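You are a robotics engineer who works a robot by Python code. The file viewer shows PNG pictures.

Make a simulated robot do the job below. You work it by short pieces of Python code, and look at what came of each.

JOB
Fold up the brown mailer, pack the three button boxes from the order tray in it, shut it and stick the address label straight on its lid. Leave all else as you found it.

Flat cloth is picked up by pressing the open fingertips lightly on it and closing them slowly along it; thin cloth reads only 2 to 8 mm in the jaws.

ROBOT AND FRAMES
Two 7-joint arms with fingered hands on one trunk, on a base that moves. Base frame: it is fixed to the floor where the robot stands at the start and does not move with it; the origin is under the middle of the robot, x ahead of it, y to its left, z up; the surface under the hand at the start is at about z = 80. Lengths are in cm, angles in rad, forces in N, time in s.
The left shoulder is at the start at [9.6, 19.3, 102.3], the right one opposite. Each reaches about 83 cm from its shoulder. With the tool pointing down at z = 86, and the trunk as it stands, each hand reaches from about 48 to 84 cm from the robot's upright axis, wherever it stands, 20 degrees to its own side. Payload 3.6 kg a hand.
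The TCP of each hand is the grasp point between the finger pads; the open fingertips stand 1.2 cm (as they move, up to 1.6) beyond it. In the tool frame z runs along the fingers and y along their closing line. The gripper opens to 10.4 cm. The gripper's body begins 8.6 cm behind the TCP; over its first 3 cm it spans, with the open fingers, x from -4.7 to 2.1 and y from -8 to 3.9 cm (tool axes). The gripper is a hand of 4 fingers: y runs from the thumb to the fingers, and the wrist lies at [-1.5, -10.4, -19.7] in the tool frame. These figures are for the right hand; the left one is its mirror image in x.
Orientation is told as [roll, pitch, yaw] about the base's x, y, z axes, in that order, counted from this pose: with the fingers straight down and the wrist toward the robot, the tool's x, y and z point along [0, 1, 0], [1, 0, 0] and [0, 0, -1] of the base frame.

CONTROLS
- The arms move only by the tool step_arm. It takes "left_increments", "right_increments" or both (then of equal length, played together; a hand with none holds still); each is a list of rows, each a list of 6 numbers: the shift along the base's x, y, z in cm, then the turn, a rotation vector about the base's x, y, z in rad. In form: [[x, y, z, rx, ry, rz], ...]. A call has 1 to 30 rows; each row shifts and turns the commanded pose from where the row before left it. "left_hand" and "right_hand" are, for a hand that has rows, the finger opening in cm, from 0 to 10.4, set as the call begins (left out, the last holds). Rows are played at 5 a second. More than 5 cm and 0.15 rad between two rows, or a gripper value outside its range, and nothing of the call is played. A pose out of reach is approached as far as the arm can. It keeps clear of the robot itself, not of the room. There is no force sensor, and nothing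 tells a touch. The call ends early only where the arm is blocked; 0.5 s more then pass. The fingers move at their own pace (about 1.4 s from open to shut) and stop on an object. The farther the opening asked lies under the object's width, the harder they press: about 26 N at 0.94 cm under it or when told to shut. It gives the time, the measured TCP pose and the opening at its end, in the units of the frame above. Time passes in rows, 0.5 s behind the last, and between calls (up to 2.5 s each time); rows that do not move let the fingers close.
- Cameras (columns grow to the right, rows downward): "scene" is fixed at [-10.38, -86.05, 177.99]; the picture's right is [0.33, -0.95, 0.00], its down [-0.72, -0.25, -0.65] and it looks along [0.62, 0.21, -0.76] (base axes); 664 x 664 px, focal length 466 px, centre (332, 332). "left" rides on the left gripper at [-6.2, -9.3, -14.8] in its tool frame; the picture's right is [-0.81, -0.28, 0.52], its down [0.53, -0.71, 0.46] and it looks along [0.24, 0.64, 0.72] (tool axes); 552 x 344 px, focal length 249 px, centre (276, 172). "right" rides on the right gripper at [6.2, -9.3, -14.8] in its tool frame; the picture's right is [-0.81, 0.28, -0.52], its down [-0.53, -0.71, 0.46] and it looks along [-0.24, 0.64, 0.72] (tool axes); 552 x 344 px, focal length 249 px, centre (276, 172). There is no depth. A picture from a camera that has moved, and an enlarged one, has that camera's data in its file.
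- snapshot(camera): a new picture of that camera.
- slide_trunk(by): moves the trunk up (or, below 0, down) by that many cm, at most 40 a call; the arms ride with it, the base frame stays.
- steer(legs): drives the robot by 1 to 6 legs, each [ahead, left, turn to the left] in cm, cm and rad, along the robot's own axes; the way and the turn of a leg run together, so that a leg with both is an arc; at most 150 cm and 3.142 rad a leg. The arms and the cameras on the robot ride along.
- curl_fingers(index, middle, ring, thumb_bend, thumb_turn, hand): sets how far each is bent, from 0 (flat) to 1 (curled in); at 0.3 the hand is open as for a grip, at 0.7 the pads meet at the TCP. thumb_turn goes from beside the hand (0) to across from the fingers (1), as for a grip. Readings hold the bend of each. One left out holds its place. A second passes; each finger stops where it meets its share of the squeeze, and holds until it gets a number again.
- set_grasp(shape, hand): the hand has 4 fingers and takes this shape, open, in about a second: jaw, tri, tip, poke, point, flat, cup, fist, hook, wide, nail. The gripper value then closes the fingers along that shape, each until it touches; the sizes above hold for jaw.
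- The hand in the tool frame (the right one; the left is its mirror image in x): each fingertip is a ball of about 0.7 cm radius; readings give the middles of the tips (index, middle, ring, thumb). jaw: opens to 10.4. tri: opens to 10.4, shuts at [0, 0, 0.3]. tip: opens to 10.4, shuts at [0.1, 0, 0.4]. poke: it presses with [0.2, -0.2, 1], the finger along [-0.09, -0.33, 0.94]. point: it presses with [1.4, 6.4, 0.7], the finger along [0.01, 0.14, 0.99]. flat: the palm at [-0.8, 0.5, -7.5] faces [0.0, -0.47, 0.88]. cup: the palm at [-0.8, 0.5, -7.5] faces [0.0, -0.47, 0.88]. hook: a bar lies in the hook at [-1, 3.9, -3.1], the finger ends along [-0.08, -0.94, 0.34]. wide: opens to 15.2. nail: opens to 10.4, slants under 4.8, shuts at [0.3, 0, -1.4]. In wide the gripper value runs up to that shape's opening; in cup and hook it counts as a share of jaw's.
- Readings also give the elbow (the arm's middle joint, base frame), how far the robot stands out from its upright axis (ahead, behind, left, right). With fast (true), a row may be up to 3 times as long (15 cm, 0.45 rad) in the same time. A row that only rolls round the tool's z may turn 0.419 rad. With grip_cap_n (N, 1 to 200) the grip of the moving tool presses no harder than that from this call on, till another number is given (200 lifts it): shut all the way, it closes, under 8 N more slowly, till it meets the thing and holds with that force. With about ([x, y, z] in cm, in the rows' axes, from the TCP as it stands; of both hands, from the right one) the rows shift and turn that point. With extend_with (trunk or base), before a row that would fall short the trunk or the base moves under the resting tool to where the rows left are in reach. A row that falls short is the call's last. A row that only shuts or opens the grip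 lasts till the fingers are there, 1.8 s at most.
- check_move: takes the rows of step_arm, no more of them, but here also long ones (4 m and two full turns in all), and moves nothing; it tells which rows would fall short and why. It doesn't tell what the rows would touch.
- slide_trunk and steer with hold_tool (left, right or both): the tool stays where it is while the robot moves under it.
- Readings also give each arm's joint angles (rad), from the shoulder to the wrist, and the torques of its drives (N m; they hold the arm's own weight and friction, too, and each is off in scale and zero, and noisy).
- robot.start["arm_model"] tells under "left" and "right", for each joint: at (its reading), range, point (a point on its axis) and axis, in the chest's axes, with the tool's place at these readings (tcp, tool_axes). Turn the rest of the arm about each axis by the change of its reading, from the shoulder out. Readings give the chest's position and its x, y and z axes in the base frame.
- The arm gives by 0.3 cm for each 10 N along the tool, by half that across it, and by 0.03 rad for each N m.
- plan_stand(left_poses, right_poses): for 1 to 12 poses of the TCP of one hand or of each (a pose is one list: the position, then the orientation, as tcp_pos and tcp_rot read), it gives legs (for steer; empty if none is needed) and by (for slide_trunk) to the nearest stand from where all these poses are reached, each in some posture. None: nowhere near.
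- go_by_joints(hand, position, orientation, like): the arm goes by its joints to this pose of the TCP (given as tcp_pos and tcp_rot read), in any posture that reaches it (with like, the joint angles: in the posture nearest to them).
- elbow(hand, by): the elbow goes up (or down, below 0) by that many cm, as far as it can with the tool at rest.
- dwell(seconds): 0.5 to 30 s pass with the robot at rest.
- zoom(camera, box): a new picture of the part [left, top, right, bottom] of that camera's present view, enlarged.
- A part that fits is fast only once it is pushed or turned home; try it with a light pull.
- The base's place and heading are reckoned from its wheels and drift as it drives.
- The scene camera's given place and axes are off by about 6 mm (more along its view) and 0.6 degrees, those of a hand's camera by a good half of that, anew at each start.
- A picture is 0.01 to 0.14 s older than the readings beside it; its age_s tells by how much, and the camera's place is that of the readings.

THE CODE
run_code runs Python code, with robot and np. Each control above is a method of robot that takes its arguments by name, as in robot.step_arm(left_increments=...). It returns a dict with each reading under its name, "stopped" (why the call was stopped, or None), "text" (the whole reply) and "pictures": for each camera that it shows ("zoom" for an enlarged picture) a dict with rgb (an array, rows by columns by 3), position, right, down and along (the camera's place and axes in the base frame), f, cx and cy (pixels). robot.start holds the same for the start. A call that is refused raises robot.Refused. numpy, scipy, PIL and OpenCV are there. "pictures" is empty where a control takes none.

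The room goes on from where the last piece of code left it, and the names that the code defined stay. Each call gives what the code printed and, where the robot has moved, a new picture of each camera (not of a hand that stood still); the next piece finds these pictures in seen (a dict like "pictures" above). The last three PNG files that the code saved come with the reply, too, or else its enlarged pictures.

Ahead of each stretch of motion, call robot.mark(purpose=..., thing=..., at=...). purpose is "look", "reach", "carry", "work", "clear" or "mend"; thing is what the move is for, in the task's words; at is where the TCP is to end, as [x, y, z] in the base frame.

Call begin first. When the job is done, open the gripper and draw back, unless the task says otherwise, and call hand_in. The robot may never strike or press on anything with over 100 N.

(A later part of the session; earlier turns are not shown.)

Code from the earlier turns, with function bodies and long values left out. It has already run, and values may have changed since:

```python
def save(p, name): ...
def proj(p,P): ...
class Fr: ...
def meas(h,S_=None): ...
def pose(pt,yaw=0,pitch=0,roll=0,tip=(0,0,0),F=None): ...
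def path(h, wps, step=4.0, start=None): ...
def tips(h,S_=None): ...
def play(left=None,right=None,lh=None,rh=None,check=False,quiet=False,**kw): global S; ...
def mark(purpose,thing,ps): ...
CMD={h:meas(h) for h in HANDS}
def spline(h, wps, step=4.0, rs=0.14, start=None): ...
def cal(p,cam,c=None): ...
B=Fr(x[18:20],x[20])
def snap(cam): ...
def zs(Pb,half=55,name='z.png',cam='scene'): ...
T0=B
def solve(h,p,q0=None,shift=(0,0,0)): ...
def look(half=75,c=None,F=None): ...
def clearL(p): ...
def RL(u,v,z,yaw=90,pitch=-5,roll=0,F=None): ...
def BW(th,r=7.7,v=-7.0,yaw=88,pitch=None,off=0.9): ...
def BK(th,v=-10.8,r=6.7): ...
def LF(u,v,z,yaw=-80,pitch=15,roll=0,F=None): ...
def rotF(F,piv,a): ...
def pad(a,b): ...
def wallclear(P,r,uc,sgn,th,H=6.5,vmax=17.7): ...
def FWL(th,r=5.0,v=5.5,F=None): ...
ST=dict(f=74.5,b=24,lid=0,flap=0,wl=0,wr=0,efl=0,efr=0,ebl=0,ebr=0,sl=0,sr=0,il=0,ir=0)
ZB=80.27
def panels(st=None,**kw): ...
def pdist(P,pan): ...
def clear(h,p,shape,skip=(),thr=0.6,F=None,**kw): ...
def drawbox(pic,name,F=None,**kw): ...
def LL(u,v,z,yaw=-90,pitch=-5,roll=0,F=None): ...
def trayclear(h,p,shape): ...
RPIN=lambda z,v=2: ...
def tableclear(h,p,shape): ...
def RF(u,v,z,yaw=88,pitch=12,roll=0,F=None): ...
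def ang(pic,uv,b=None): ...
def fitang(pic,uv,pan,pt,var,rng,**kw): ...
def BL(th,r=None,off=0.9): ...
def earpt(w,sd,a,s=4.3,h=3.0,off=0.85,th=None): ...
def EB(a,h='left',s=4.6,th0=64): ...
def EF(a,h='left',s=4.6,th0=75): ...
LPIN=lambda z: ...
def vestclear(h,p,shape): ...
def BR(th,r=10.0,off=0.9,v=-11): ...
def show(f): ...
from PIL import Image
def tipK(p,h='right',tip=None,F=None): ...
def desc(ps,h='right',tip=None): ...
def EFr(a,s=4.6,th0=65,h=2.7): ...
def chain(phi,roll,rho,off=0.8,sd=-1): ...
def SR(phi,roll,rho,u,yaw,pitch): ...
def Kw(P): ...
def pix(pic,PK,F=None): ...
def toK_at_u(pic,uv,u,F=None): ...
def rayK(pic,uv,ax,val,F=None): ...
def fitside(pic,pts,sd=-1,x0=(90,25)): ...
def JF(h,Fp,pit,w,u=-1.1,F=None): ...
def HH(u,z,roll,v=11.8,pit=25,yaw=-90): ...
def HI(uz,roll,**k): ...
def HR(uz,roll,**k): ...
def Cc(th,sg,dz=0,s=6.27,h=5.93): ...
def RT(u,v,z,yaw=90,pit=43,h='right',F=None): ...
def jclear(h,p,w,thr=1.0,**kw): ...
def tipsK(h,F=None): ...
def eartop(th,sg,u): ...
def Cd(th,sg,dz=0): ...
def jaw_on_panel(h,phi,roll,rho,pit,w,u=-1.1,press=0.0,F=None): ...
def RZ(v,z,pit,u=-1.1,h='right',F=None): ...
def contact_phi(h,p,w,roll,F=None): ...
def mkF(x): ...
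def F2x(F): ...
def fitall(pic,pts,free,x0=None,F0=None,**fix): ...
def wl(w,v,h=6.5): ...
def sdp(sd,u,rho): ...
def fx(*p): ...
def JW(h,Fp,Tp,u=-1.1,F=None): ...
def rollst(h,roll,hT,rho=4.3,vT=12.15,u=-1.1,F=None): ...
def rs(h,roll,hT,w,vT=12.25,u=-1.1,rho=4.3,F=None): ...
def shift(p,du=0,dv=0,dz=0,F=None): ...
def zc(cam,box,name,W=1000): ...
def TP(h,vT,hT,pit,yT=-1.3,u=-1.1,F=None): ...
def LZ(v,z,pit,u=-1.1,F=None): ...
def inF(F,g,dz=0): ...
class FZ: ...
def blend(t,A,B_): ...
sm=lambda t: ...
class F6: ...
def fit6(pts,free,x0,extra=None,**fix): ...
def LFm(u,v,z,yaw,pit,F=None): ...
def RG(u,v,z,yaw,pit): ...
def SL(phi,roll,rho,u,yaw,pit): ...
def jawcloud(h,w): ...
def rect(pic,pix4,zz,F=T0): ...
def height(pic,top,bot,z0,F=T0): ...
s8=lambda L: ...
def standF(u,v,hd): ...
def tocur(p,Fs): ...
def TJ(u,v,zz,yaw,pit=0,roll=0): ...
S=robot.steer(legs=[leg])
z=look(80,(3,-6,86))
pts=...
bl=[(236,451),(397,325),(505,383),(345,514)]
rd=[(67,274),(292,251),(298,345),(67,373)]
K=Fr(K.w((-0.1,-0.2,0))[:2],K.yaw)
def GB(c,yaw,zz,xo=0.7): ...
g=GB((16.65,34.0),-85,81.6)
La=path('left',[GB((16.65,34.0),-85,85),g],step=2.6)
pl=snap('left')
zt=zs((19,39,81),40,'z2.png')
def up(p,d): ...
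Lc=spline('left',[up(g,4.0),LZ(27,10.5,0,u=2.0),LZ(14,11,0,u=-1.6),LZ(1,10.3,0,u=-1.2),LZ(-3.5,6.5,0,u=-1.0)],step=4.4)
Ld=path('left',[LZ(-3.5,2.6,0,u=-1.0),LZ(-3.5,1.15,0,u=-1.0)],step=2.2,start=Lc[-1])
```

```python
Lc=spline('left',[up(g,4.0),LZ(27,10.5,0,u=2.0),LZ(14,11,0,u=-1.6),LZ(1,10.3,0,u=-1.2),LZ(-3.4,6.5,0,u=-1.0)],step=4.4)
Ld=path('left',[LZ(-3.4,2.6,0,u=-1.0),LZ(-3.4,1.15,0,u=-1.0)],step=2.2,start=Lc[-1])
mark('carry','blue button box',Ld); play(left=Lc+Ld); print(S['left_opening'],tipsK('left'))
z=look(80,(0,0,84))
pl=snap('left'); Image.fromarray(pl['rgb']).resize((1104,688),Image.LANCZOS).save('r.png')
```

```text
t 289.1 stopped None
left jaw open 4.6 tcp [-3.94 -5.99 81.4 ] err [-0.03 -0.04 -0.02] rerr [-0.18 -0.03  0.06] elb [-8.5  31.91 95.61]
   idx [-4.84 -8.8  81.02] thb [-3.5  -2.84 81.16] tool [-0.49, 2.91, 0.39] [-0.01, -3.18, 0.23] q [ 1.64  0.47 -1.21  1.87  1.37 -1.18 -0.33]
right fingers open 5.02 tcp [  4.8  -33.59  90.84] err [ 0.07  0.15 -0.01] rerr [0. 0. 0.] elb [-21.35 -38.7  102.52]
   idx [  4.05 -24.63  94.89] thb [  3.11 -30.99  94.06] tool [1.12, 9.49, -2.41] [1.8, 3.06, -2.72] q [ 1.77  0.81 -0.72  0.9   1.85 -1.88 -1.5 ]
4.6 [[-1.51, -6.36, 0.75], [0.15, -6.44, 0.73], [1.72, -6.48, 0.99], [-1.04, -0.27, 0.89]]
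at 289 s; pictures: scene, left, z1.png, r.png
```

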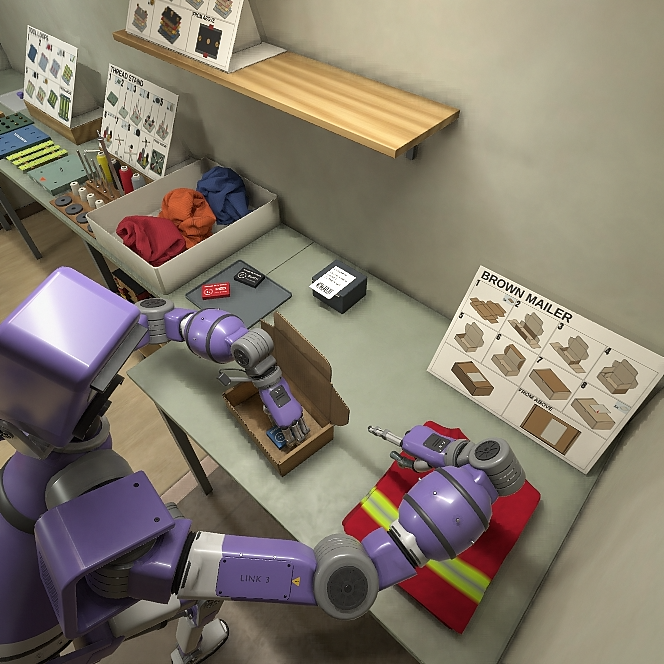

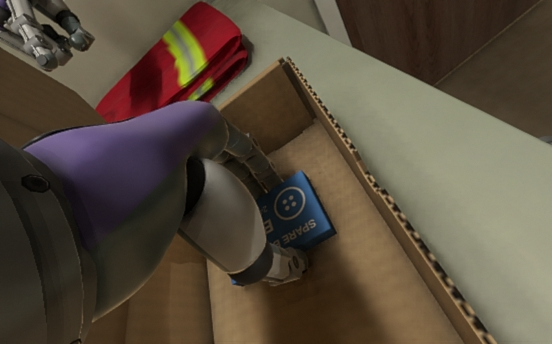

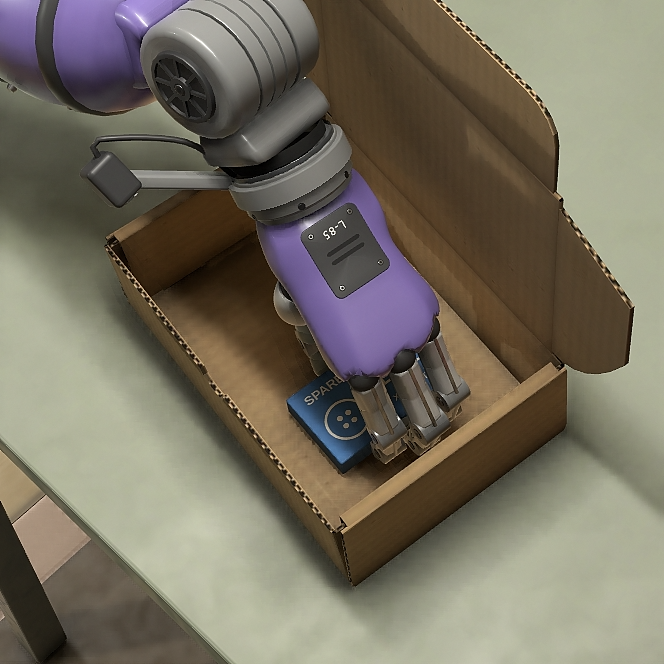

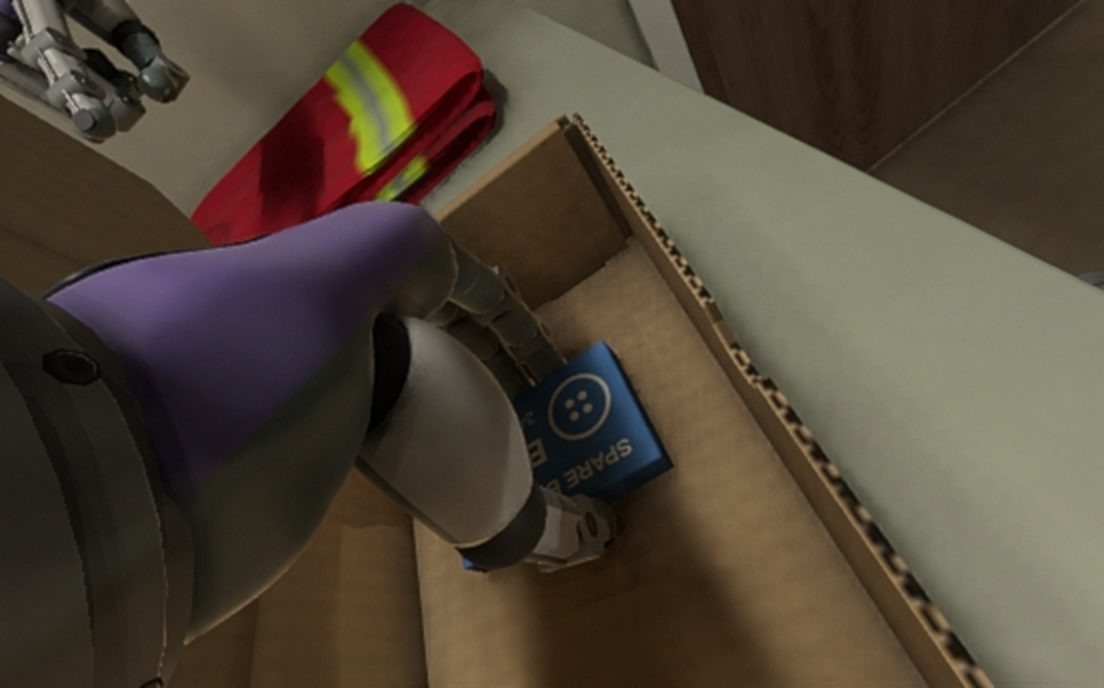

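```python
import inspect
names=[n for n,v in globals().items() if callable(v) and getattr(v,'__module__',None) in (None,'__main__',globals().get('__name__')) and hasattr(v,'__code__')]
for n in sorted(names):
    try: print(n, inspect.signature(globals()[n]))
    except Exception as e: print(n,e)
print(K, T0)
print(ST)
for h in ('left','right'):
    print(h, CMD[h], meas(h))
```

```text
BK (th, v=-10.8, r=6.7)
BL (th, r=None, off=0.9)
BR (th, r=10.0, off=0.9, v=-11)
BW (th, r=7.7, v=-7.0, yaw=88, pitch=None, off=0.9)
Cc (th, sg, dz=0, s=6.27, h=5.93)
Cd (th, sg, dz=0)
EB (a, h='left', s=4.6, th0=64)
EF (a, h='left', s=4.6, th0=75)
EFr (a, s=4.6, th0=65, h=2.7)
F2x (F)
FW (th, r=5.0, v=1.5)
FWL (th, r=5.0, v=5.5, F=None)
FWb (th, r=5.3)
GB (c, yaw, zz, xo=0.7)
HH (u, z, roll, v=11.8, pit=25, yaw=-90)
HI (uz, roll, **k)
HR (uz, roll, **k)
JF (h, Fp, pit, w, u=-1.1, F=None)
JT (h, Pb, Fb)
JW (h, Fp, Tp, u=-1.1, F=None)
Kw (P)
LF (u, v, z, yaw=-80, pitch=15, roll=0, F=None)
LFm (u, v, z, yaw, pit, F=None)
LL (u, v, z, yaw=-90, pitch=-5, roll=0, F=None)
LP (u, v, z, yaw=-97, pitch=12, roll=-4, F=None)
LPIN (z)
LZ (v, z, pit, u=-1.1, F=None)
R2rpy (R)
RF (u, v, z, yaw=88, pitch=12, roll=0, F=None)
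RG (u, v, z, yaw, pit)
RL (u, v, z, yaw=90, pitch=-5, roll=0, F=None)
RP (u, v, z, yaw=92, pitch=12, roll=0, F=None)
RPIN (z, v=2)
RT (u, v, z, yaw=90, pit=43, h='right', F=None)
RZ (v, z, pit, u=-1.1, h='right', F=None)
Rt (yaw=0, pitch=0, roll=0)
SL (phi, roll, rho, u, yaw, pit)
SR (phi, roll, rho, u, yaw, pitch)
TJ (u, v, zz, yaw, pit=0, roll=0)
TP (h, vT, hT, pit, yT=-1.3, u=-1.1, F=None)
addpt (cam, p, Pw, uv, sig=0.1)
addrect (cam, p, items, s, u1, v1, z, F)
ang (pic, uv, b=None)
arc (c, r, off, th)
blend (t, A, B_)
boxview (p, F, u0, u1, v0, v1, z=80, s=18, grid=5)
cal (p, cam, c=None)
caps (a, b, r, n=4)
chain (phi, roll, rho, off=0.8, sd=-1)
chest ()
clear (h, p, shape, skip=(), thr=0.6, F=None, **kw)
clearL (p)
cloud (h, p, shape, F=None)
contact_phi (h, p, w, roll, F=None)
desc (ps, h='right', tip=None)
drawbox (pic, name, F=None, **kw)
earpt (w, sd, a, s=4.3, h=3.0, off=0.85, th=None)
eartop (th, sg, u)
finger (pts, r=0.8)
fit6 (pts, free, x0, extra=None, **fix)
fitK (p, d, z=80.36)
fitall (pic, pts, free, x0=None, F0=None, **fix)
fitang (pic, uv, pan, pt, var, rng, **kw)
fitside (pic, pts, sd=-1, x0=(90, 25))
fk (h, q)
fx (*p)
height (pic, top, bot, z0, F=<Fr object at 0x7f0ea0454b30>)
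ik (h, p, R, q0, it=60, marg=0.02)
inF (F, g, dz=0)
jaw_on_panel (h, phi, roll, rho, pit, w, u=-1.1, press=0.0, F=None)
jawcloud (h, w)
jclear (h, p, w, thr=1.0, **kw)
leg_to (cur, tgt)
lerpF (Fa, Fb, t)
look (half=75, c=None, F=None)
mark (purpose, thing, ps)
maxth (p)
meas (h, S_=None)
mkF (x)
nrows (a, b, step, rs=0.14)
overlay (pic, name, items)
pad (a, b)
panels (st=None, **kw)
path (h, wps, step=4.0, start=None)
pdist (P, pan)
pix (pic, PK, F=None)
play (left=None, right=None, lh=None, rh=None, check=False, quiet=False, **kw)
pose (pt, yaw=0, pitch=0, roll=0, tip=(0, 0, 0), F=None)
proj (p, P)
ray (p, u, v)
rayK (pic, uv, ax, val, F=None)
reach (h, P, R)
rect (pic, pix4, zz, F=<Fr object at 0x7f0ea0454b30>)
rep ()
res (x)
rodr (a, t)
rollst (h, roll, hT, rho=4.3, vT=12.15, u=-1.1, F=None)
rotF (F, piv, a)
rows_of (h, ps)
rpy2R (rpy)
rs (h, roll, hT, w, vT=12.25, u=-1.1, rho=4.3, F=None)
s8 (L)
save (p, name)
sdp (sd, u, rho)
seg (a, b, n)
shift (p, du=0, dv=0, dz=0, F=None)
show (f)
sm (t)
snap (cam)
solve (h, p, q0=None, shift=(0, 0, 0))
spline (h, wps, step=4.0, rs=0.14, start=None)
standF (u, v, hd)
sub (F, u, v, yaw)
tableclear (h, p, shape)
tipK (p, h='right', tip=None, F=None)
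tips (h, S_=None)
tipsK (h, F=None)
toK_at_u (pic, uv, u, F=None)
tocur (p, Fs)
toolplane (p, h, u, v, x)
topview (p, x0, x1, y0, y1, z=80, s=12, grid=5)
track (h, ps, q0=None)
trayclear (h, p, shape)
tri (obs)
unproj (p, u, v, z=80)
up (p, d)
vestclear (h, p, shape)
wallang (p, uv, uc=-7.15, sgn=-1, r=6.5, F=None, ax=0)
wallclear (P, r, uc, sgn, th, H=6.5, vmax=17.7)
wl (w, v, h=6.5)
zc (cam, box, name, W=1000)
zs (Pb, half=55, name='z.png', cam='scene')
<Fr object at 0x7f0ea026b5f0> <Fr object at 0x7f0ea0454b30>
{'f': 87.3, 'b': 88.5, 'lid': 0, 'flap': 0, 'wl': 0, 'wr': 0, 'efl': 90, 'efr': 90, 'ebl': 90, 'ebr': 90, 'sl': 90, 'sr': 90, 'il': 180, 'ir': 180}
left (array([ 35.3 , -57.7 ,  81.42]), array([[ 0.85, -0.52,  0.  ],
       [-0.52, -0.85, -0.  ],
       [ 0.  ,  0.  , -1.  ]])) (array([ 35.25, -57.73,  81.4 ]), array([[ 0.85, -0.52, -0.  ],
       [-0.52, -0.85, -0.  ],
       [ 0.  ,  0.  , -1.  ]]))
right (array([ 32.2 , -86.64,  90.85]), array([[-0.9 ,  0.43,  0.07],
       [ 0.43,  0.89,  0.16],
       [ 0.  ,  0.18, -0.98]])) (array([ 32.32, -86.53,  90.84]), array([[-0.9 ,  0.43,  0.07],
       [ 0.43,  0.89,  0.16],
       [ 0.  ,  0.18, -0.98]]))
at 289 s; pictures: none, as the robot has not moved
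```

```python
p=look(60)
p2=zs(np.array([20,35,81.]),60,'tray.png')
pl=snap('left'); save(pl,'l.png')
```

```text
at 289 s; pictures: z1.png, tray.png, l.png
```

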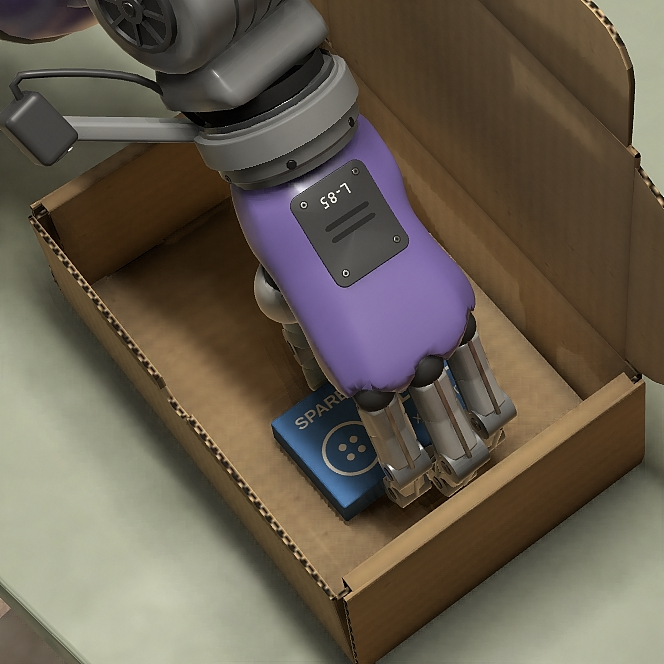

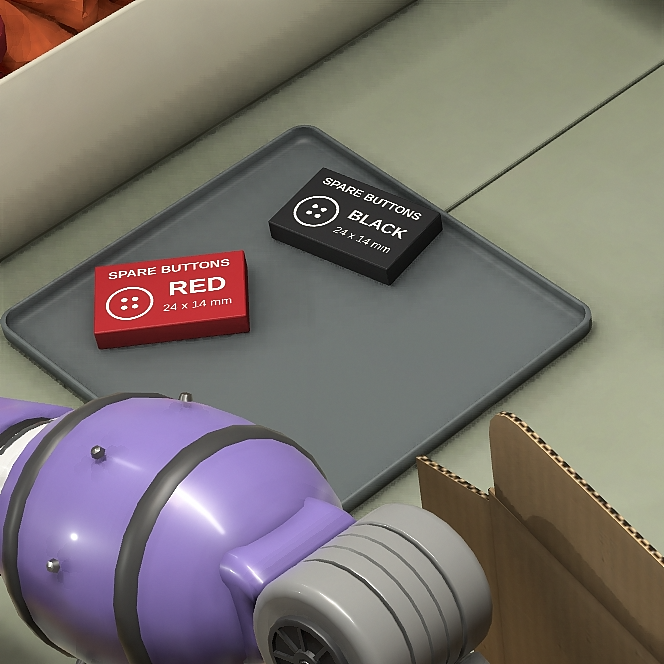

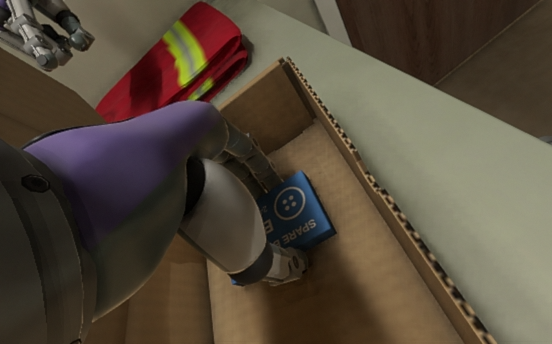

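```python
print(rect(p2,[(268,221),(326,167),(443,212),(390,270)],81.85))
print(rect(p2,[(94,331),(94,266),(245,251),(249,316)],81.85))
print(tipsK('left'), S['left_opening'])
for uv in [(271,417),(344,503),(330,381)]:
    print(rayK(p,uv,2,ZB+1.45,K))
print(K.l(CMD['left'][0]))
```

```text
centre [26.19 40.24 81.85] sides 5.19 8.02 dirs 12.8 -76.7
(array([26.19, 40.24, 81.85]), array([5.06, 1.14, 0.  ]), array([ 1.85, -7.8 ,  0.  ]))
centre [15.68 43.3  81.85] sides 5.09 8.11 dirs 52.6 -40.0
(array([15.68, 43.3 , 81.85]), array([3.09, 4.04, 0.  ]), array([ 6.21, -5.22,  0.  ]))
[[-1.51, -6.36, 0.75], [0.15, -6.44, 0.73], [1.72, -6.48, 0.99], [-1.04, -0.27, 0.89]] 4.6
[-3.86 -0.29 81.72]
[-3.79 -5.44 81.72]
[-0.99 -0.48 81.72]
[-1.   -3.4  81.42]
at 289 s; pictures: none, as the robot has not moved
```

```python
gk=GB((26.1,40.15),13,81.6)
def chk(h,ps,w=None,shape=None,thr=1.0,**kw):
    q=np.array(S[h+'_joint angles'])
    for i,pp in enumerate(ps):
        q,e,el=solve(h,pp,q)
        c=jclear(h,pp,w,thr=thr,**kw) if w is not None else (clear(h,pp,shape,thr=thr,**kw),tableclear(h,pp,shape))
        print(i,np.round(K.l(pp[0]),1),'e',round(e,2),'q',np.round(q,2),'elb',np.round(el,0),c)
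w0=LZ(-3.4,1.15,0,u=-1.0)
a1=LZ(-3.3,5.0,0,u=-1.0); a2=LZ(-2.0,9.5,0,u=-1.1)
def KZ(u,v,z,yaw,pit=0): return pose((u,v,ZB+z),yaw,pit,F=K)
print(K.l(gk[0]))
ps=path('left',[(a1,2.5)])+spline('left',[a2,KZ(-1.6,13,11,-72),KZ(3,27,10.5,-35),KZ(14,41,8,5),up(gk,4)],step=4.5,start=a1)+path('left',[(gk,2.0)],start=up(gk,4))
chk('left',ps,5.8)
play(left=ps,check=True)
for v in (3.2,3.6,4.0): print(v,jclear('left',LZ(v,1.15,0,u=-1.0),5.6,thr=2))
```

```text
[22.34 45.87 81.6 ]
0 [-1.  -3.4 83.3] e 0.0 q [ 1.68  0.47 -1.19  1.89  1.4  -1.22 -0.3 ] elb [-8. 32. 97.] ({'sr': (1.0, 24), 'ir': (0.3, 24)}, 2.1)
1 [-1.  -3.3 85.3] e 0.0 q [ 1.71  0.47 -1.17  1.9   1.43 -1.25 -0.28] elb [-7. 31. 97.] ({}, 4.0)
2 [-1.1 -2.2 89.5] e 0.0 q [ 1.78  0.49 -1.11  1.93  1.51 -1.31 -0.25] elb [ -7.  32. 100.] ({}, 8.3)
3 [-1.3  0.3 90.4] e 0.0 q [ 1.78  0.57 -1.08  2.    1.51 -1.31 -0.19] elb [ -8.  35. 100.] ({}, 9.1)
4 [-1.6  4.7 90.9] e 0.0 q [ 1.75  0.72 -1.03  2.09  1.53 -1.31 -0.15] elb [ -9.  39. 100.] ({}, 9.6)
5 [-1.8  9.5 91.2] e 0.0 q [ 1.72  0.88 -0.98  2.15  1.58 -1.29 -0.16] elb [-12.  43. 101.] ({}, 9.9)
6 [-1.5 13.4 91.3] e 0.0 q [ 1.68  1.   -0.93  2.18  1.6  -1.26 -0.17] elb [-15.  46. 102.] ({}, 10.0)
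7 [-1.  16.4 91.2] e 0.0 q [ 1.65  1.1  -0.91  2.19  1.59 -1.23 -0.12] elb [-17.  48. 103.] ({}, 10.0)
8 [-0.3 19.3 91.2] e 0.0 q [ 1.63  1.18 -0.89  2.19  1.57 -1.19 -0.07] elb [-19.  49. 104.] ({}, 9.9)
9 [ 0.6 21.9 91.1] e 0.0 q [ 1.61  1.25 -0.88  2.18  1.54 -1.16 -0.01] elb [-21.  51. 104.] ({}, 9.8)
10 [ 1.7 24.5 90.9] e 0.0 q [ 1.6   1.3  -0.88  2.16  1.5  -1.13  0.06] elb [-22.  51. 105.] ({}, 9.7)
11 [ 3.  27.  90.8] e 0.0 q [ 1.59  1.33 -0.88  2.12  1.45 -1.12  0.13] elb [-23.  52. 105.] ({}, 9.5)
12 [ 4.5 29.6 90.5] e 0.0 q [ 1.58  1.35 -0.88  2.07  1.41 -1.11  0.2 ] elb [-23.  52. 106.] ({}, 9.3)
13 [ 6.1 32.4 90.2] e 0.0 q [ 1.58  1.35 -0.89  2.01  1.35 -1.1   0.27] elb [-23.  52. 106.] ({}, 8.9)
14 [ 7.9 35.1 89.8] e 0.0 q [ 1.58  1.34 -0.89  1.93  1.29 -1.11  0.34] elb [-23.  52. 105.] ({}, 8.5)
15 [10.  37.7 89.2] e 0.0 q [ 1.59  1.3  -0.9   1.84  1.22 -1.13  0.4 ] elb [-22.  51. 105.] ({}, 8.0)
16 [12.5 40.  88.6] e 0.0 q [ 1.61  1.24 -0.91  1.73  1.14 -1.15  0.47] elb [-20.  50. 104.] ({}, 7.3)
17 [15.4 41.9 87.9] e 0.0 q [ 1.64  1.15 -0.92  1.59  1.06 -1.18  0.52] elb [-18.  49. 103.] ({}, 6.6)
18 [18.7 43.9 86.8] e 0.0 q [ 1.68  1.04 -0.93  1.4   0.98 -1.18  0.54] elb [-16.  47. 102.] ({}, 5.6)
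19 [22.3 45.9 85.6] e 0.01 q [ 1.74  0.9  -0.95  1.15  0.9  -1.16  0.54] elb [-13.  44. 102.] ({}, 4.3)
20 [22.3 45.9 83.6] e 0.04 q [ 1.7   0.9  -0.95  1.14  0.89 -1.12  0.55] elb [-13.  43. 101.] ({}, 2.3)
21 [22.3 45.9 81.6] e 0.04 q [ 1.67  0.89 -0.96  1.12  0.88 -1.07  0.56] elb [-13.  43. 100.] ({}, 0.3)
22 rows: every row is in reach
left fingertips at the last pose, as now bent (base frame): [[83.8, -29.1, 81.1], [84.1, -27.5, 81.1], [84.4, -25.9, 81.4], [77.8, -27.5, 81.2]]
3.2 ({'base': (-0.1, 27), 'efl': (0.9, 36), 'ebl': (1.6, 36), 'sl': (1.1, 36), 'il': (0.5, 36)}, 0.2)
3.6 ({'base': (-0.1, 27), 'efl': (0.5, 36), 'ebl': (1.3, 36), 'sl': (0.7, 36), 'il': (0.1, 36)}, 0.2)
4.0 ({'base': (-0.1, 27), 'efl': (0.1, 36), 'ebl': (1.1, 36), 'sl': (0.3, 36), 'il': (-0.3, 36)}, 0.2)
at 289 s; pictures: scene
```

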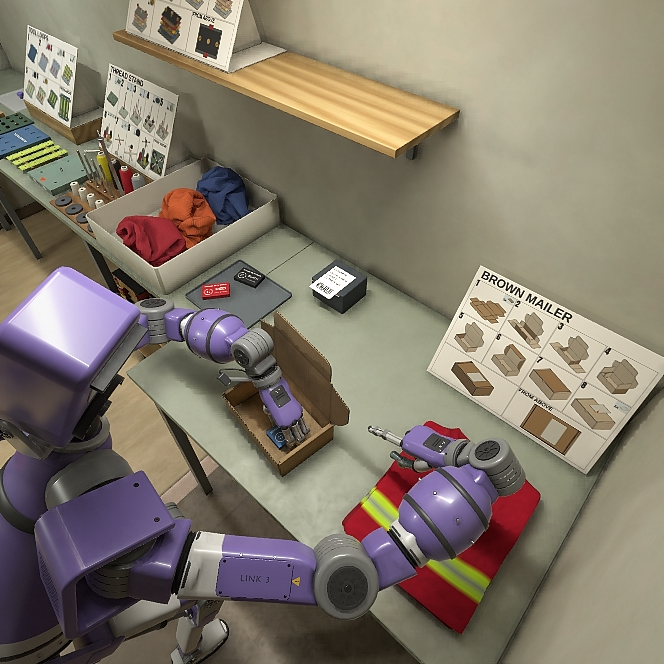

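```python
mark('clear','blue button box',ps[:3])
play(left=[CMD['left']]+ps[:3],lh=5.6,quiet=True)
mark('reach','black button box',ps)
play(left=ps[3:20],lh=6.6)
p=look(60)
p2=zs(np.array([24,40,83.]),40,'tray.png')
```

```text
t 295.2 stopped None
left jaw open 6.58 tcp [26.21 39.24 85.45] err [-0.05 -0.23 -0.15] rerr [ 0.1   0.32 -0.15] elb [-12.45  43.35 101.9 ]
   idx [30.28 39.54 85.05] thb [22.27 38.31 85.16] tool [-0.61, 4.04, 0.38] [-0.03, -4.05, 0.31] q [ 1.74  0.9  -0.95  1.15  0.9  -1.16  0.54]
right fingers open 5.02 tcp [  4.77 -33.58  90.86] err [0.03 0.16 0.01] rerr [-0.06  0.    0.  ] elb [-21.35 -38.58 102.53]
   idx [  4.01 -24.62  94.9 ] thb [  3.08 -30.98  94.08] tool [1.12, 9.49, -2.41] [1.8, 3.06, -2.72] q [ 1.78  0.81 -0.71  0.9   1.85 -1.89 -1.5 ]
at 295 s; pictures: scene, left, z1.png, tray.png
```

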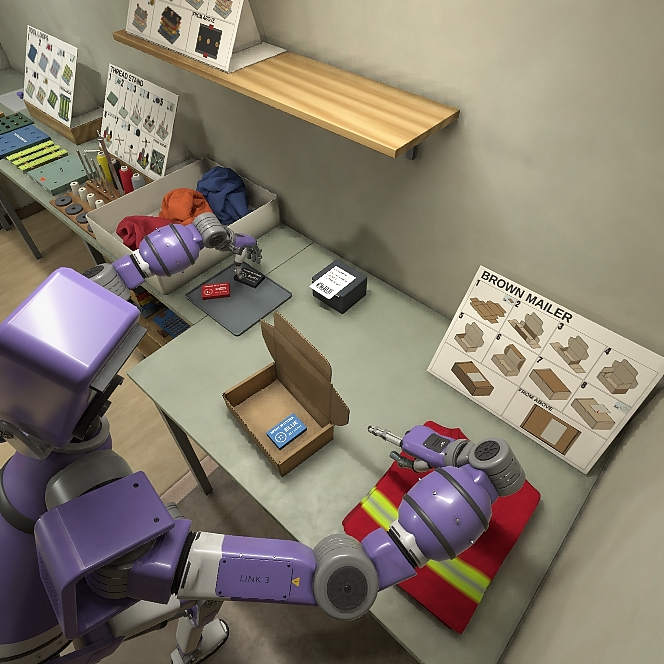

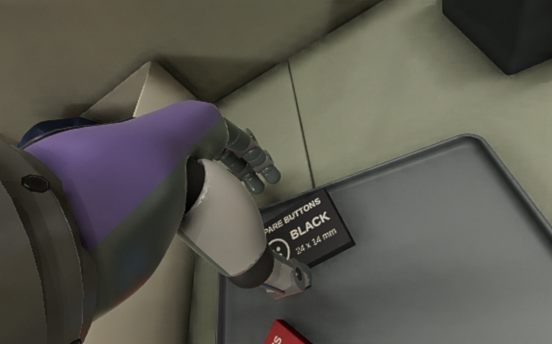

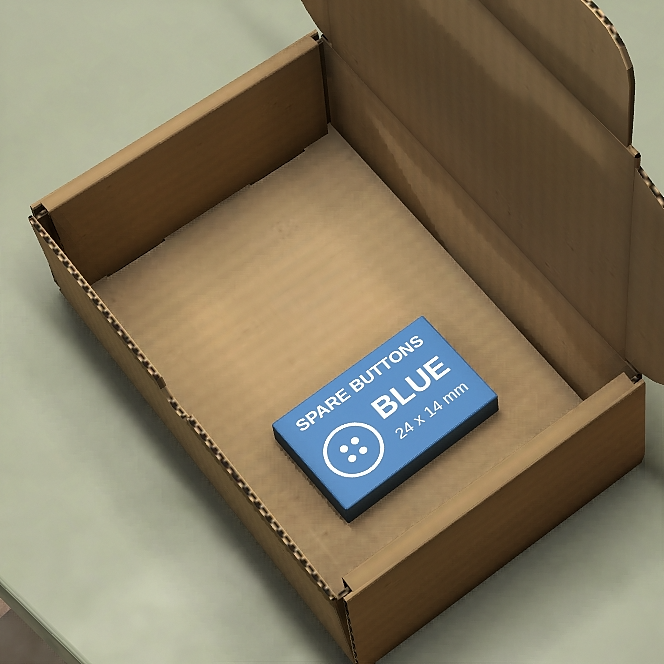

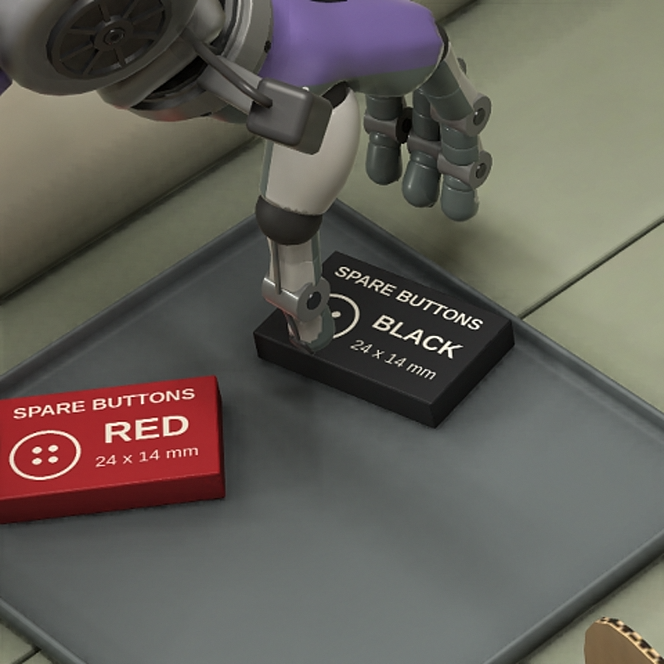

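```python
zr,sc=zc('left',[220,130,480,292],'lz.png')
zr=cal(zr,'left')
print(zr['rgb'].shape,sc)
```

```text
(344, 552, 3) 1.8115942028985508
at 295 s; pictures: lz.png
```

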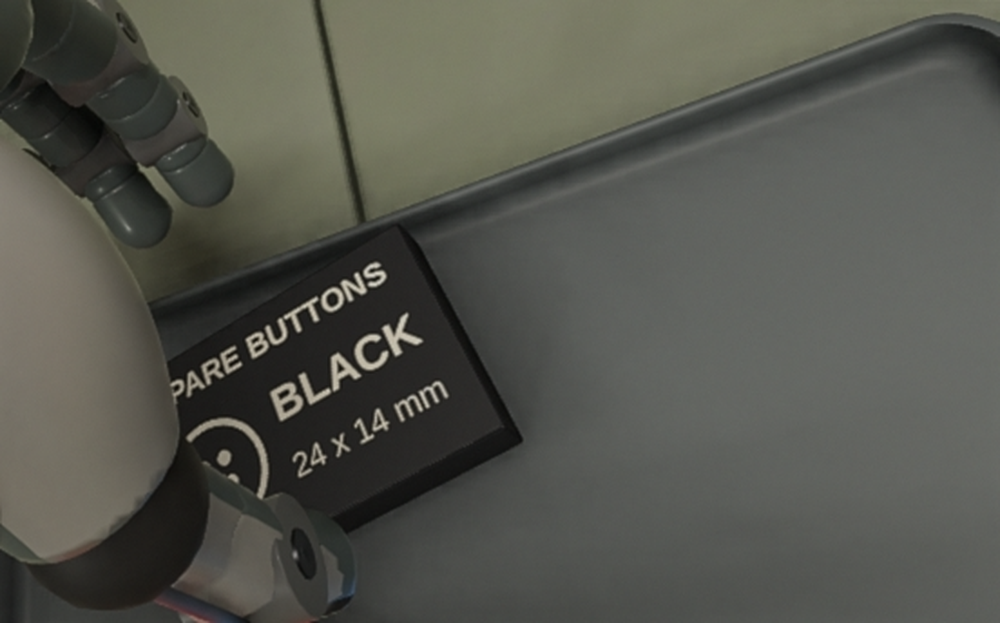

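```python
A=rayK(zr,np.array((398,225))/sc,2,81.85,T0); Bq=rayK(zr,np.array((503,428))/sc,2,81.85,T0); C=rayK(zr,np.array((170,358))/sc,2,81.85,T0)
print(A,Bq,C,np.linalg.norm(A-Bq))
for zz in (80.9,81.2,81.5):
    print(zz,[np.round(rayK(zr,np.array(uv)/sc,2,zz,T0),2) for uv in ((160,303),(362,227),(900,30))],[np.round(rayK(p2,uv,2,zz,T0),2) for uv in ((530,318),(660,432))])
print([np.round(rayK(p2,uv,2,81.85,T0),2) for uv in ((515,319),(435,404),(254,334))])
print(tips('left'))
```

```text
[29.42 36.56 81.85] [24.52 35.45 81.85] [28.09 42.74 81.85] 5.024151669685144
80.9 [array([30.17, 43.54, 80.9 ]), array([30.25, 37.71, 80.9 ]), array([30.3 , 26.28, 80.9 ])] [array([30.65, 37.42, 80.9 ]), array([29.64, 29.43, 80.9 ])]
81.2 [array([29.99, 43.34, 81.2 ]), array([30.07, 37.61, 81.2 ]), array([30.12, 26.36, 81.2 ])] [array([30.44, 37.15, 81.2 ]), array([29.44, 29.18, 81.2 ])]
81.5 [array([29.82, 43.15, 81.5 ]), array([29.9 , 37.51, 81.5 ]), array([29.94, 26.44, 81.5 ])] [array([30.24, 36.88, 81.5 ]), array([29.24, 28.94, 81.5 ])]
[array([29.6 , 36.94, 81.85]), array([24.61, 35.75, 81.85]), array([22.67, 43.49, 81.85])]
[[30.28 39.54 85.05]
 [29.83 41.16 84.98]
 [29.54 42.8  85.31]
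 [22.27 38.31 85.16]]
at 295 s; pictures: none, as the robot has not moved
```

```python
gk=GB((26.05,39.95),12.6,81.8,xo=-0.3)
ps=path('left',[(up(gk,1.8),2.2),(gk,1.0)])
mark('reach','black button box',ps)
play(left=ps,lh=5.9,quiet=True)
print(S['left_fingertips'],B.l(meas('left')[0]),B.l(gk[0]))
play(left=[gk],lh=4.3)
print(S['left_fingertips'])
p2=zs(np.array([25,40,82.]),30,'tray.png')
```

```text
[[-0.49, 3.63, 0.36], [1.03, 3.74, 0.36], [2.85, 3.75, 0.08], [-0.05, -3.69, 0.31]] [26.13 40.2  82.31] [25.98 40.24 81.8 ]
t 297.0 stopped None
left jaw open 5.08 tcp [26.3  40.29 82.35] err [0.32 0.05 0.55] rerr [-0.02 -0.94  0.36] elb [-13.2   43.86 100.59]
   idx [29.76 40.45 81.94] thb [23.04 39.56 81.97] tool [-0.62, 3.4, 0.47] [0.02, -3.35, 0.33] q [ 1.66  0.91 -0.94  1.13  0.88 -1.07  0.55]
right fingers open 5.02 tcp [  4.68 -33.71  90.76] err [-0.06  0.03 -0.09] rerr [0. 0. 0.] elb [-21.35 -38.58 102.53]
   idx [  3.92 -24.75  94.81] thb [  2.99 -31.1   93.98] tool [1.12, 9.49, -2.41] [1.8, 3.06, -2.72] q [ 1.78  0.81 -0.71  0.9   1.85 -1.89 -1.5 ]
[[-0.62, 3.4, 0.47], [1.06, 3.09, 0.39], [2.77, 3.05, 0.1], [0.02, -3.35, 0.33]]
at 297 s; pictures: scene, left, tray.png
```

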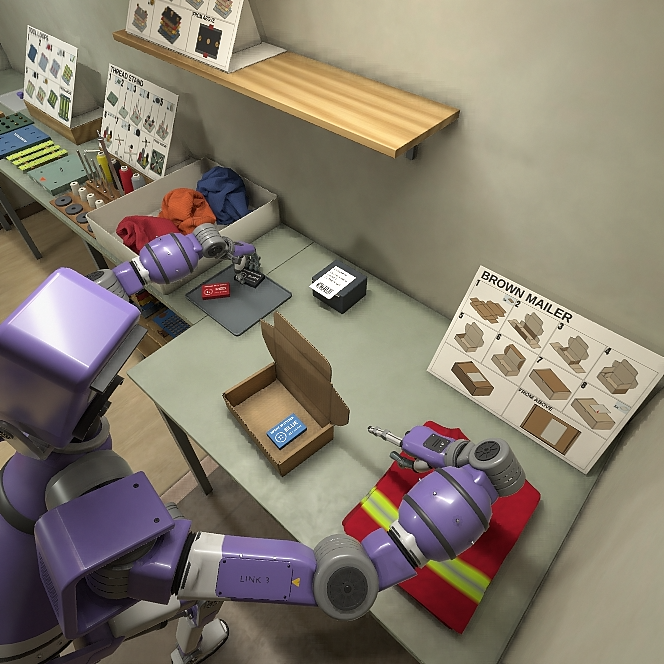

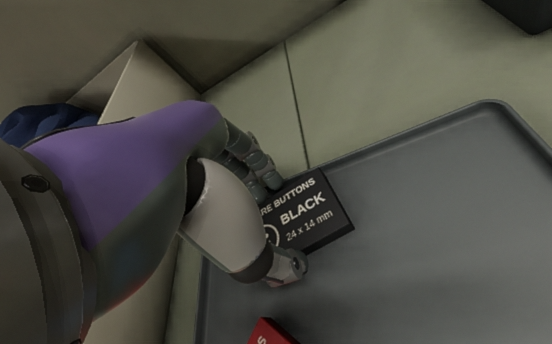

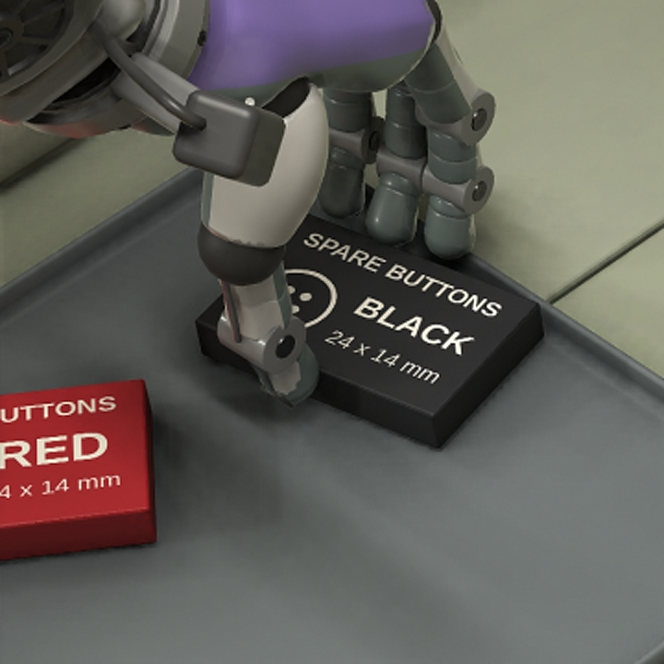

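```python
d=-np.array([np.cos(np.radians(12.6)),np.sin(np.radians(12.6))])
c0=np.array([26.05,39.95])
G=lambda s,z: GB(c0+s*d,12.6,z,xo=-0.3)
ps=[G(0,82.45),G(0.55,82.4),G(1.1,82.25),G(1.1,81.9),G(1.1,81.6)]
mark('mend','black button box',ps)
play(left=ps,lh=5.7,quiet=True)
print(S['left_fingertips'],B.l(meas('left')[0]),B.l(ps[-1][0]))
play(left=[ps[-1]],lh=4.3)
print(S['left_fingertips'])
p2=zs(np.array([25,40,82.]),30,'tray.png')
```

```text
[[-0.58, 3.6, 0.24], [1.14, 3.59, 0.36], [2.82, 3.49, 0.13], [-0.03, -3.63, 0.34]] [25.02 40.01 81.53] [24.91 40.   81.6 ]
t 299.0 stopped None
left jaw open 4.89 tcp [25.01 40.03 81.53] err [ 0.09  0.03 -0.07] rerr [ 0.12 -0.03  0.19] elb [-13.85  44.72 100.61]
   idx [28.14 40.14 81.15] thb [21.79 39.33 81.26] tool [-0.59, 3.08, 0.38] [0.02, -3.29, 0.27] q [ 1.66  0.95 -0.99  1.2   0.9  -1.07  0.6 ]
right fingers open 5.02 tcp [  4.74 -33.69  90.82] err [ 0.    0.04 -0.03] rerr [0. 0. 0.] elb [-21.35 -38.58 102.53]
   idx [  3.98 -24.74  94.87] thb [  3.05 -31.09  94.04] tool [1.12, 9.49, -2.41] [1.8, 3.06, -2.72] q [ 1.78  0.81 -0.71  0.9   1.85 -1.89 -1.5 ]
[[-0.59, 3.08, 0.38], [1.13, 3.13, 0.45], [2.76, 3.05, 0.07], [0.02, -3.29, 0.27]]
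at 299 s; pictures: scene, left, tray.png
```

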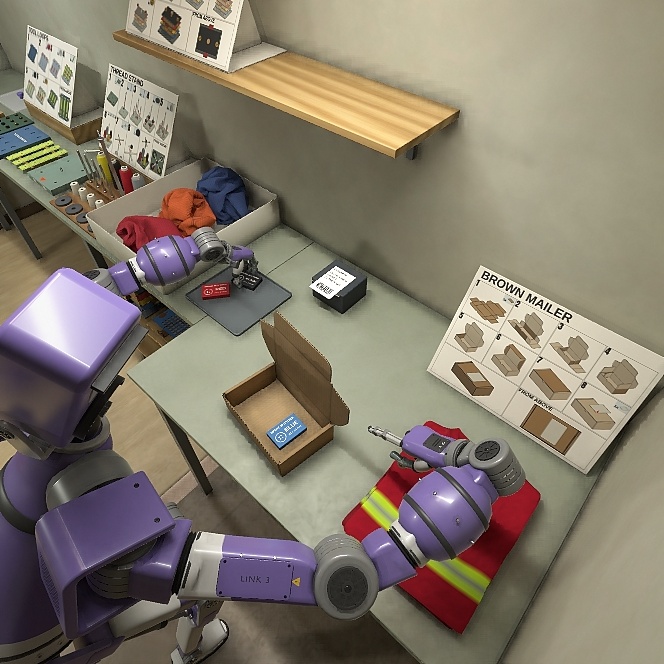

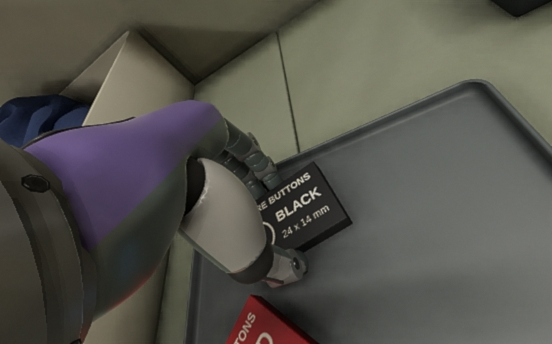

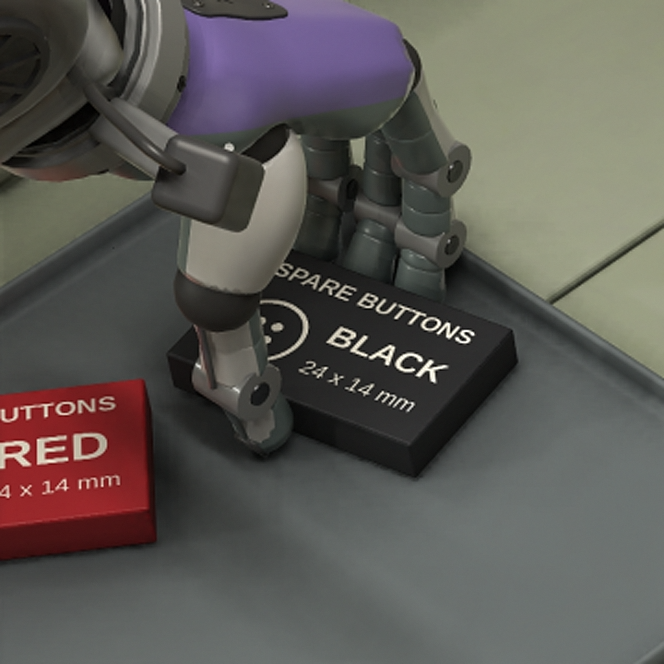

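```python
g=CMD['left']
tk=LZ(3.3,1.2,0,u=-0.3)
b2=LZ(4.6,9.3,0,u=-0.7); b1=LZ(3.3,5.5,0,u=-0.3)
ps=path('left',[(up(g,2.0),2.0)])+spline('left',[up(g,4.5),KZ(13,39.5,8.5,0),KZ(2.0,26,10.7,-40),KZ(-1.8,13,11,-78),b2,b1],step=4.5,start=up(g,2.0))+path('left',[(tk,1.5)],start=b1)
chk('left',ps,5.0,thr=2.0)
# box corners clearance
def boxclear(pp,cx,half,zb):
    pts=np.array([[cx+a*half[0],b*half[1],zb] for a in (-1,-.5,0,.5,1) for b in (-1,-.5,0,.5,1)])
    P=K.l(pp[0]+pts@pp[1].T); out={}
    for k,pan in panels().items():
        dd=pdist(P,pan).min()
        if dd<2: out[k]=round(float(dd),1)
    return out
print([boxclear(pp,-0.3,(4,2.5),1.0) for pp in ps])
```

```text
0 [20.9 46.2 83.6] e 0.04 q [ 1.69  0.97 -0.98  1.23  0.92 -1.11  0.58] elb [-14.  45. 101.] ({}, 2.3)
1 [20.6 46.  86.7] e 0.0 q [ 1.73  0.99 -0.96  1.26  0.97 -1.16  0.51] elb [-14.  45. 103.] ({}, 5.5)
2 [17.9 43.7 87.8] e 0.0 q [ 1.69  1.08 -0.94  1.44  1.05 -1.17  0.47] elb [-16.  48. 103.] ({}, 6.6)
3 [14.2 40.6 88.5] e 0.01 q [ 1.64  1.19 -0.93  1.65  1.12 -1.16  0.47] elb [-19.  50. 104.] ({}, 7.3)
4 [11.6 38.1 89.1] e 0.0 q [ 1.62  1.26 -0.92  1.79  1.2  -1.14  0.41] elb [-21.  51. 104.] ({}, 7.8)
5 [ 9.2 35.6 89.7] e 0.0 q [ 1.6   1.31 -0.91  1.89  1.27 -1.12  0.34] elb [-22.  51. 105.] ({}, 8.4)
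6 [ 7.  33.1 90.2] e 0.0 q [ 1.59  1.34 -0.9   1.98  1.34 -1.11  0.27] elb [-23.  52. 105.] ({}, 8.9)
7 [ 5.  30.5 90.6] e 0.0 q [ 1.59  1.36 -0.89  2.05  1.41 -1.1   0.2 ] elb [-23.  52. 106.] ({}, 9.3)
8 [ 3.2 28.  90.8] e 0.0 q [ 1.59  1.36 -0.89  2.11  1.47 -1.1   0.12] elb [-23.  52. 106.] ({}, 9.6)
9 [ 1.8 25.6 91. ] e 0.0 q [ 1.6   1.33 -0.89  2.15  1.52 -1.11  0.04] elb [-22.  52. 105.] ({}, 9.7)
10 [ 0.6 23.2 91.1] e 0.0 q [ 1.61  1.3  -0.89  2.18  1.56 -1.13 -0.04] elb [-21.  51. 105.] ({}, 9.8)
11 [-0.3 20.9 91.2] e 0.0 q [ 1.62  1.24 -0.89  2.19  1.6  -1.16 -0.11] elb [-20.  50. 104.] ({}, 9.9)
12 [-1.  18.4 91.2] e 0.0 q [ 1.64  1.17 -0.9   2.19  1.63 -1.2  -0.18] elb [-18.  49. 103.] ({}, 9.9)
13 [-1.5 15.8 91.3] e 0.0 q [ 1.66  1.08 -0.92  2.17  1.66 -1.25 -0.24] elb [-16.  47. 103.] ({}, 10.0)
14 [-1.8 12.8 91.3] e 0.0 q [ 1.69  0.97 -0.94  2.14  1.67 -1.29 -0.3 ] elb [-14.  45. 102.] ({}, 10.0)
15 [-1.4  8.4 90.8] e 0.0 q [ 1.72  0.82 -0.99  2.08  1.63 -1.32 -0.31] elb [-11.  41. 101.] ({}, 9.5)
16 [-0.7  4.7 89.6] e 0.0 q [ 1.74  0.68 -1.04  1.99  1.61 -1.33 -0.38] elb [ -9.  38. 100.] ({}, 8.3)
17 [-0.3  3.3 85.8] e 0.0 q [ 1.68  0.65 -1.09  1.96  1.53 -1.27 -0.41] elb [-9. 37. 98.] ({}, 4.5)
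18 [-0.3  3.3 84.3] e 0.03 q [ 1.65  0.65 -1.11  1.95  1.51 -1.25 -0.43] elb [-10.  37.  97.] ({'sl': (1.9, 37), 'il': (1.4, 37)}, 3.1)
19 [-0.3  3.3 82.9] e 0.03 q [ 1.62  0.65 -1.12  1.94  1.49 -1.23 -0.45] elb [-10.  37.  97.] ({'base': (1.4, 27), 'efl': (1.6, 36), 'ebl': (1.9, 37), 'wl': (2.0, 14), 'sl': (1.3, 36), 'il': (0.7, 36)}, 1.6)
20 [-0.3  3.3 81.5] e 0.03 q [ 1.6   0.65 -1.13  1.93  1.47 -1.2  -0.46] elb [-10.  37.  96.] ({'base': (-0.0, 27), 'efl': (1.0, 36), 'ebl': (1.3, 36), 'lid': (2.0, 14), 'wl': (1.4, 14), 'sl': (1.1, 36), 'il': (0.5, 36)}, 0.2)
[{}, {}, {}, {}, {}, {}, {}, {}, {}, {}, {}, {}, {}, {}, {}, {}, {}, {}, {}, {'base': 1.6}, {'base': 0.2}]
at 299 s; pictures: none, as the robot has not moved
```

```python
mark('carry','black button box',ps)
play(left=ps)
p=look(60)
print(tipsK('left'))
```

```text
t 303.7 stopped None
left jaw open 4.64 tcp [-2.19  0.47 81.57] err [ 0.06 -0.12  0.1 ] rerr [-0.44  0.18  0.11] elb [-10.48  36.83  95.79]
   idx [-3.06 -2.4  81.26] thb [-1.79  3.61 81.29] tool [-0.46, 2.96, 0.33] [-0.05, -3.17, 0.25] q [ 1.59  0.65 -1.12  1.93  1.47 -1.21 -0.47]
right fingers open 5.02 tcp [  4.72 -33.67  90.85] err [-0.02  0.07  0.  ] rerr [0. 0. 0.] elb [-21.35 -38.58 102.53]
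   idx [  3.96 -24.71  94.9 ] thb [  3.03 -31.07  94.07] tool [1.12, 9.49, -2.41] [1.8, 3.06, -2.72] q [ 1.78  0.81 -0.71  0.9   1.85 -1.89 -1.5 ]
[[-0.68, 0.23, 0.99], [0.89, 0.16, 1.06], [2.55, 0.21, 1.28], [-0.28, 6.36, 1.02]]
at 304 s; pictures: scene, left, z1.png
```

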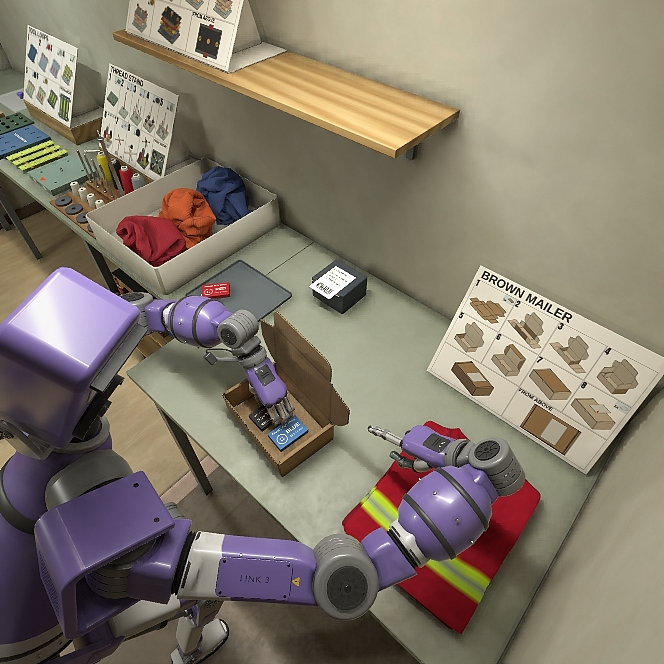

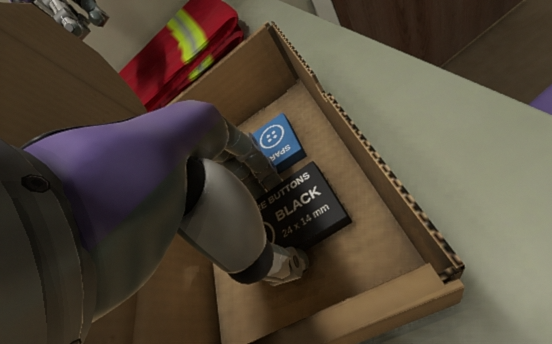

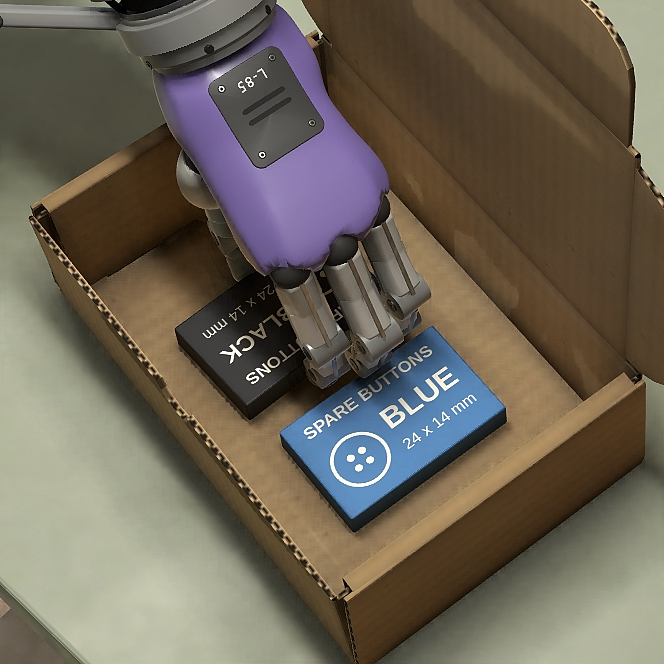

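```python
p2=zs(np.array([16,43,82.]),25,'tray.png')
```

```text
at 304 s; pictures: tray.png
```

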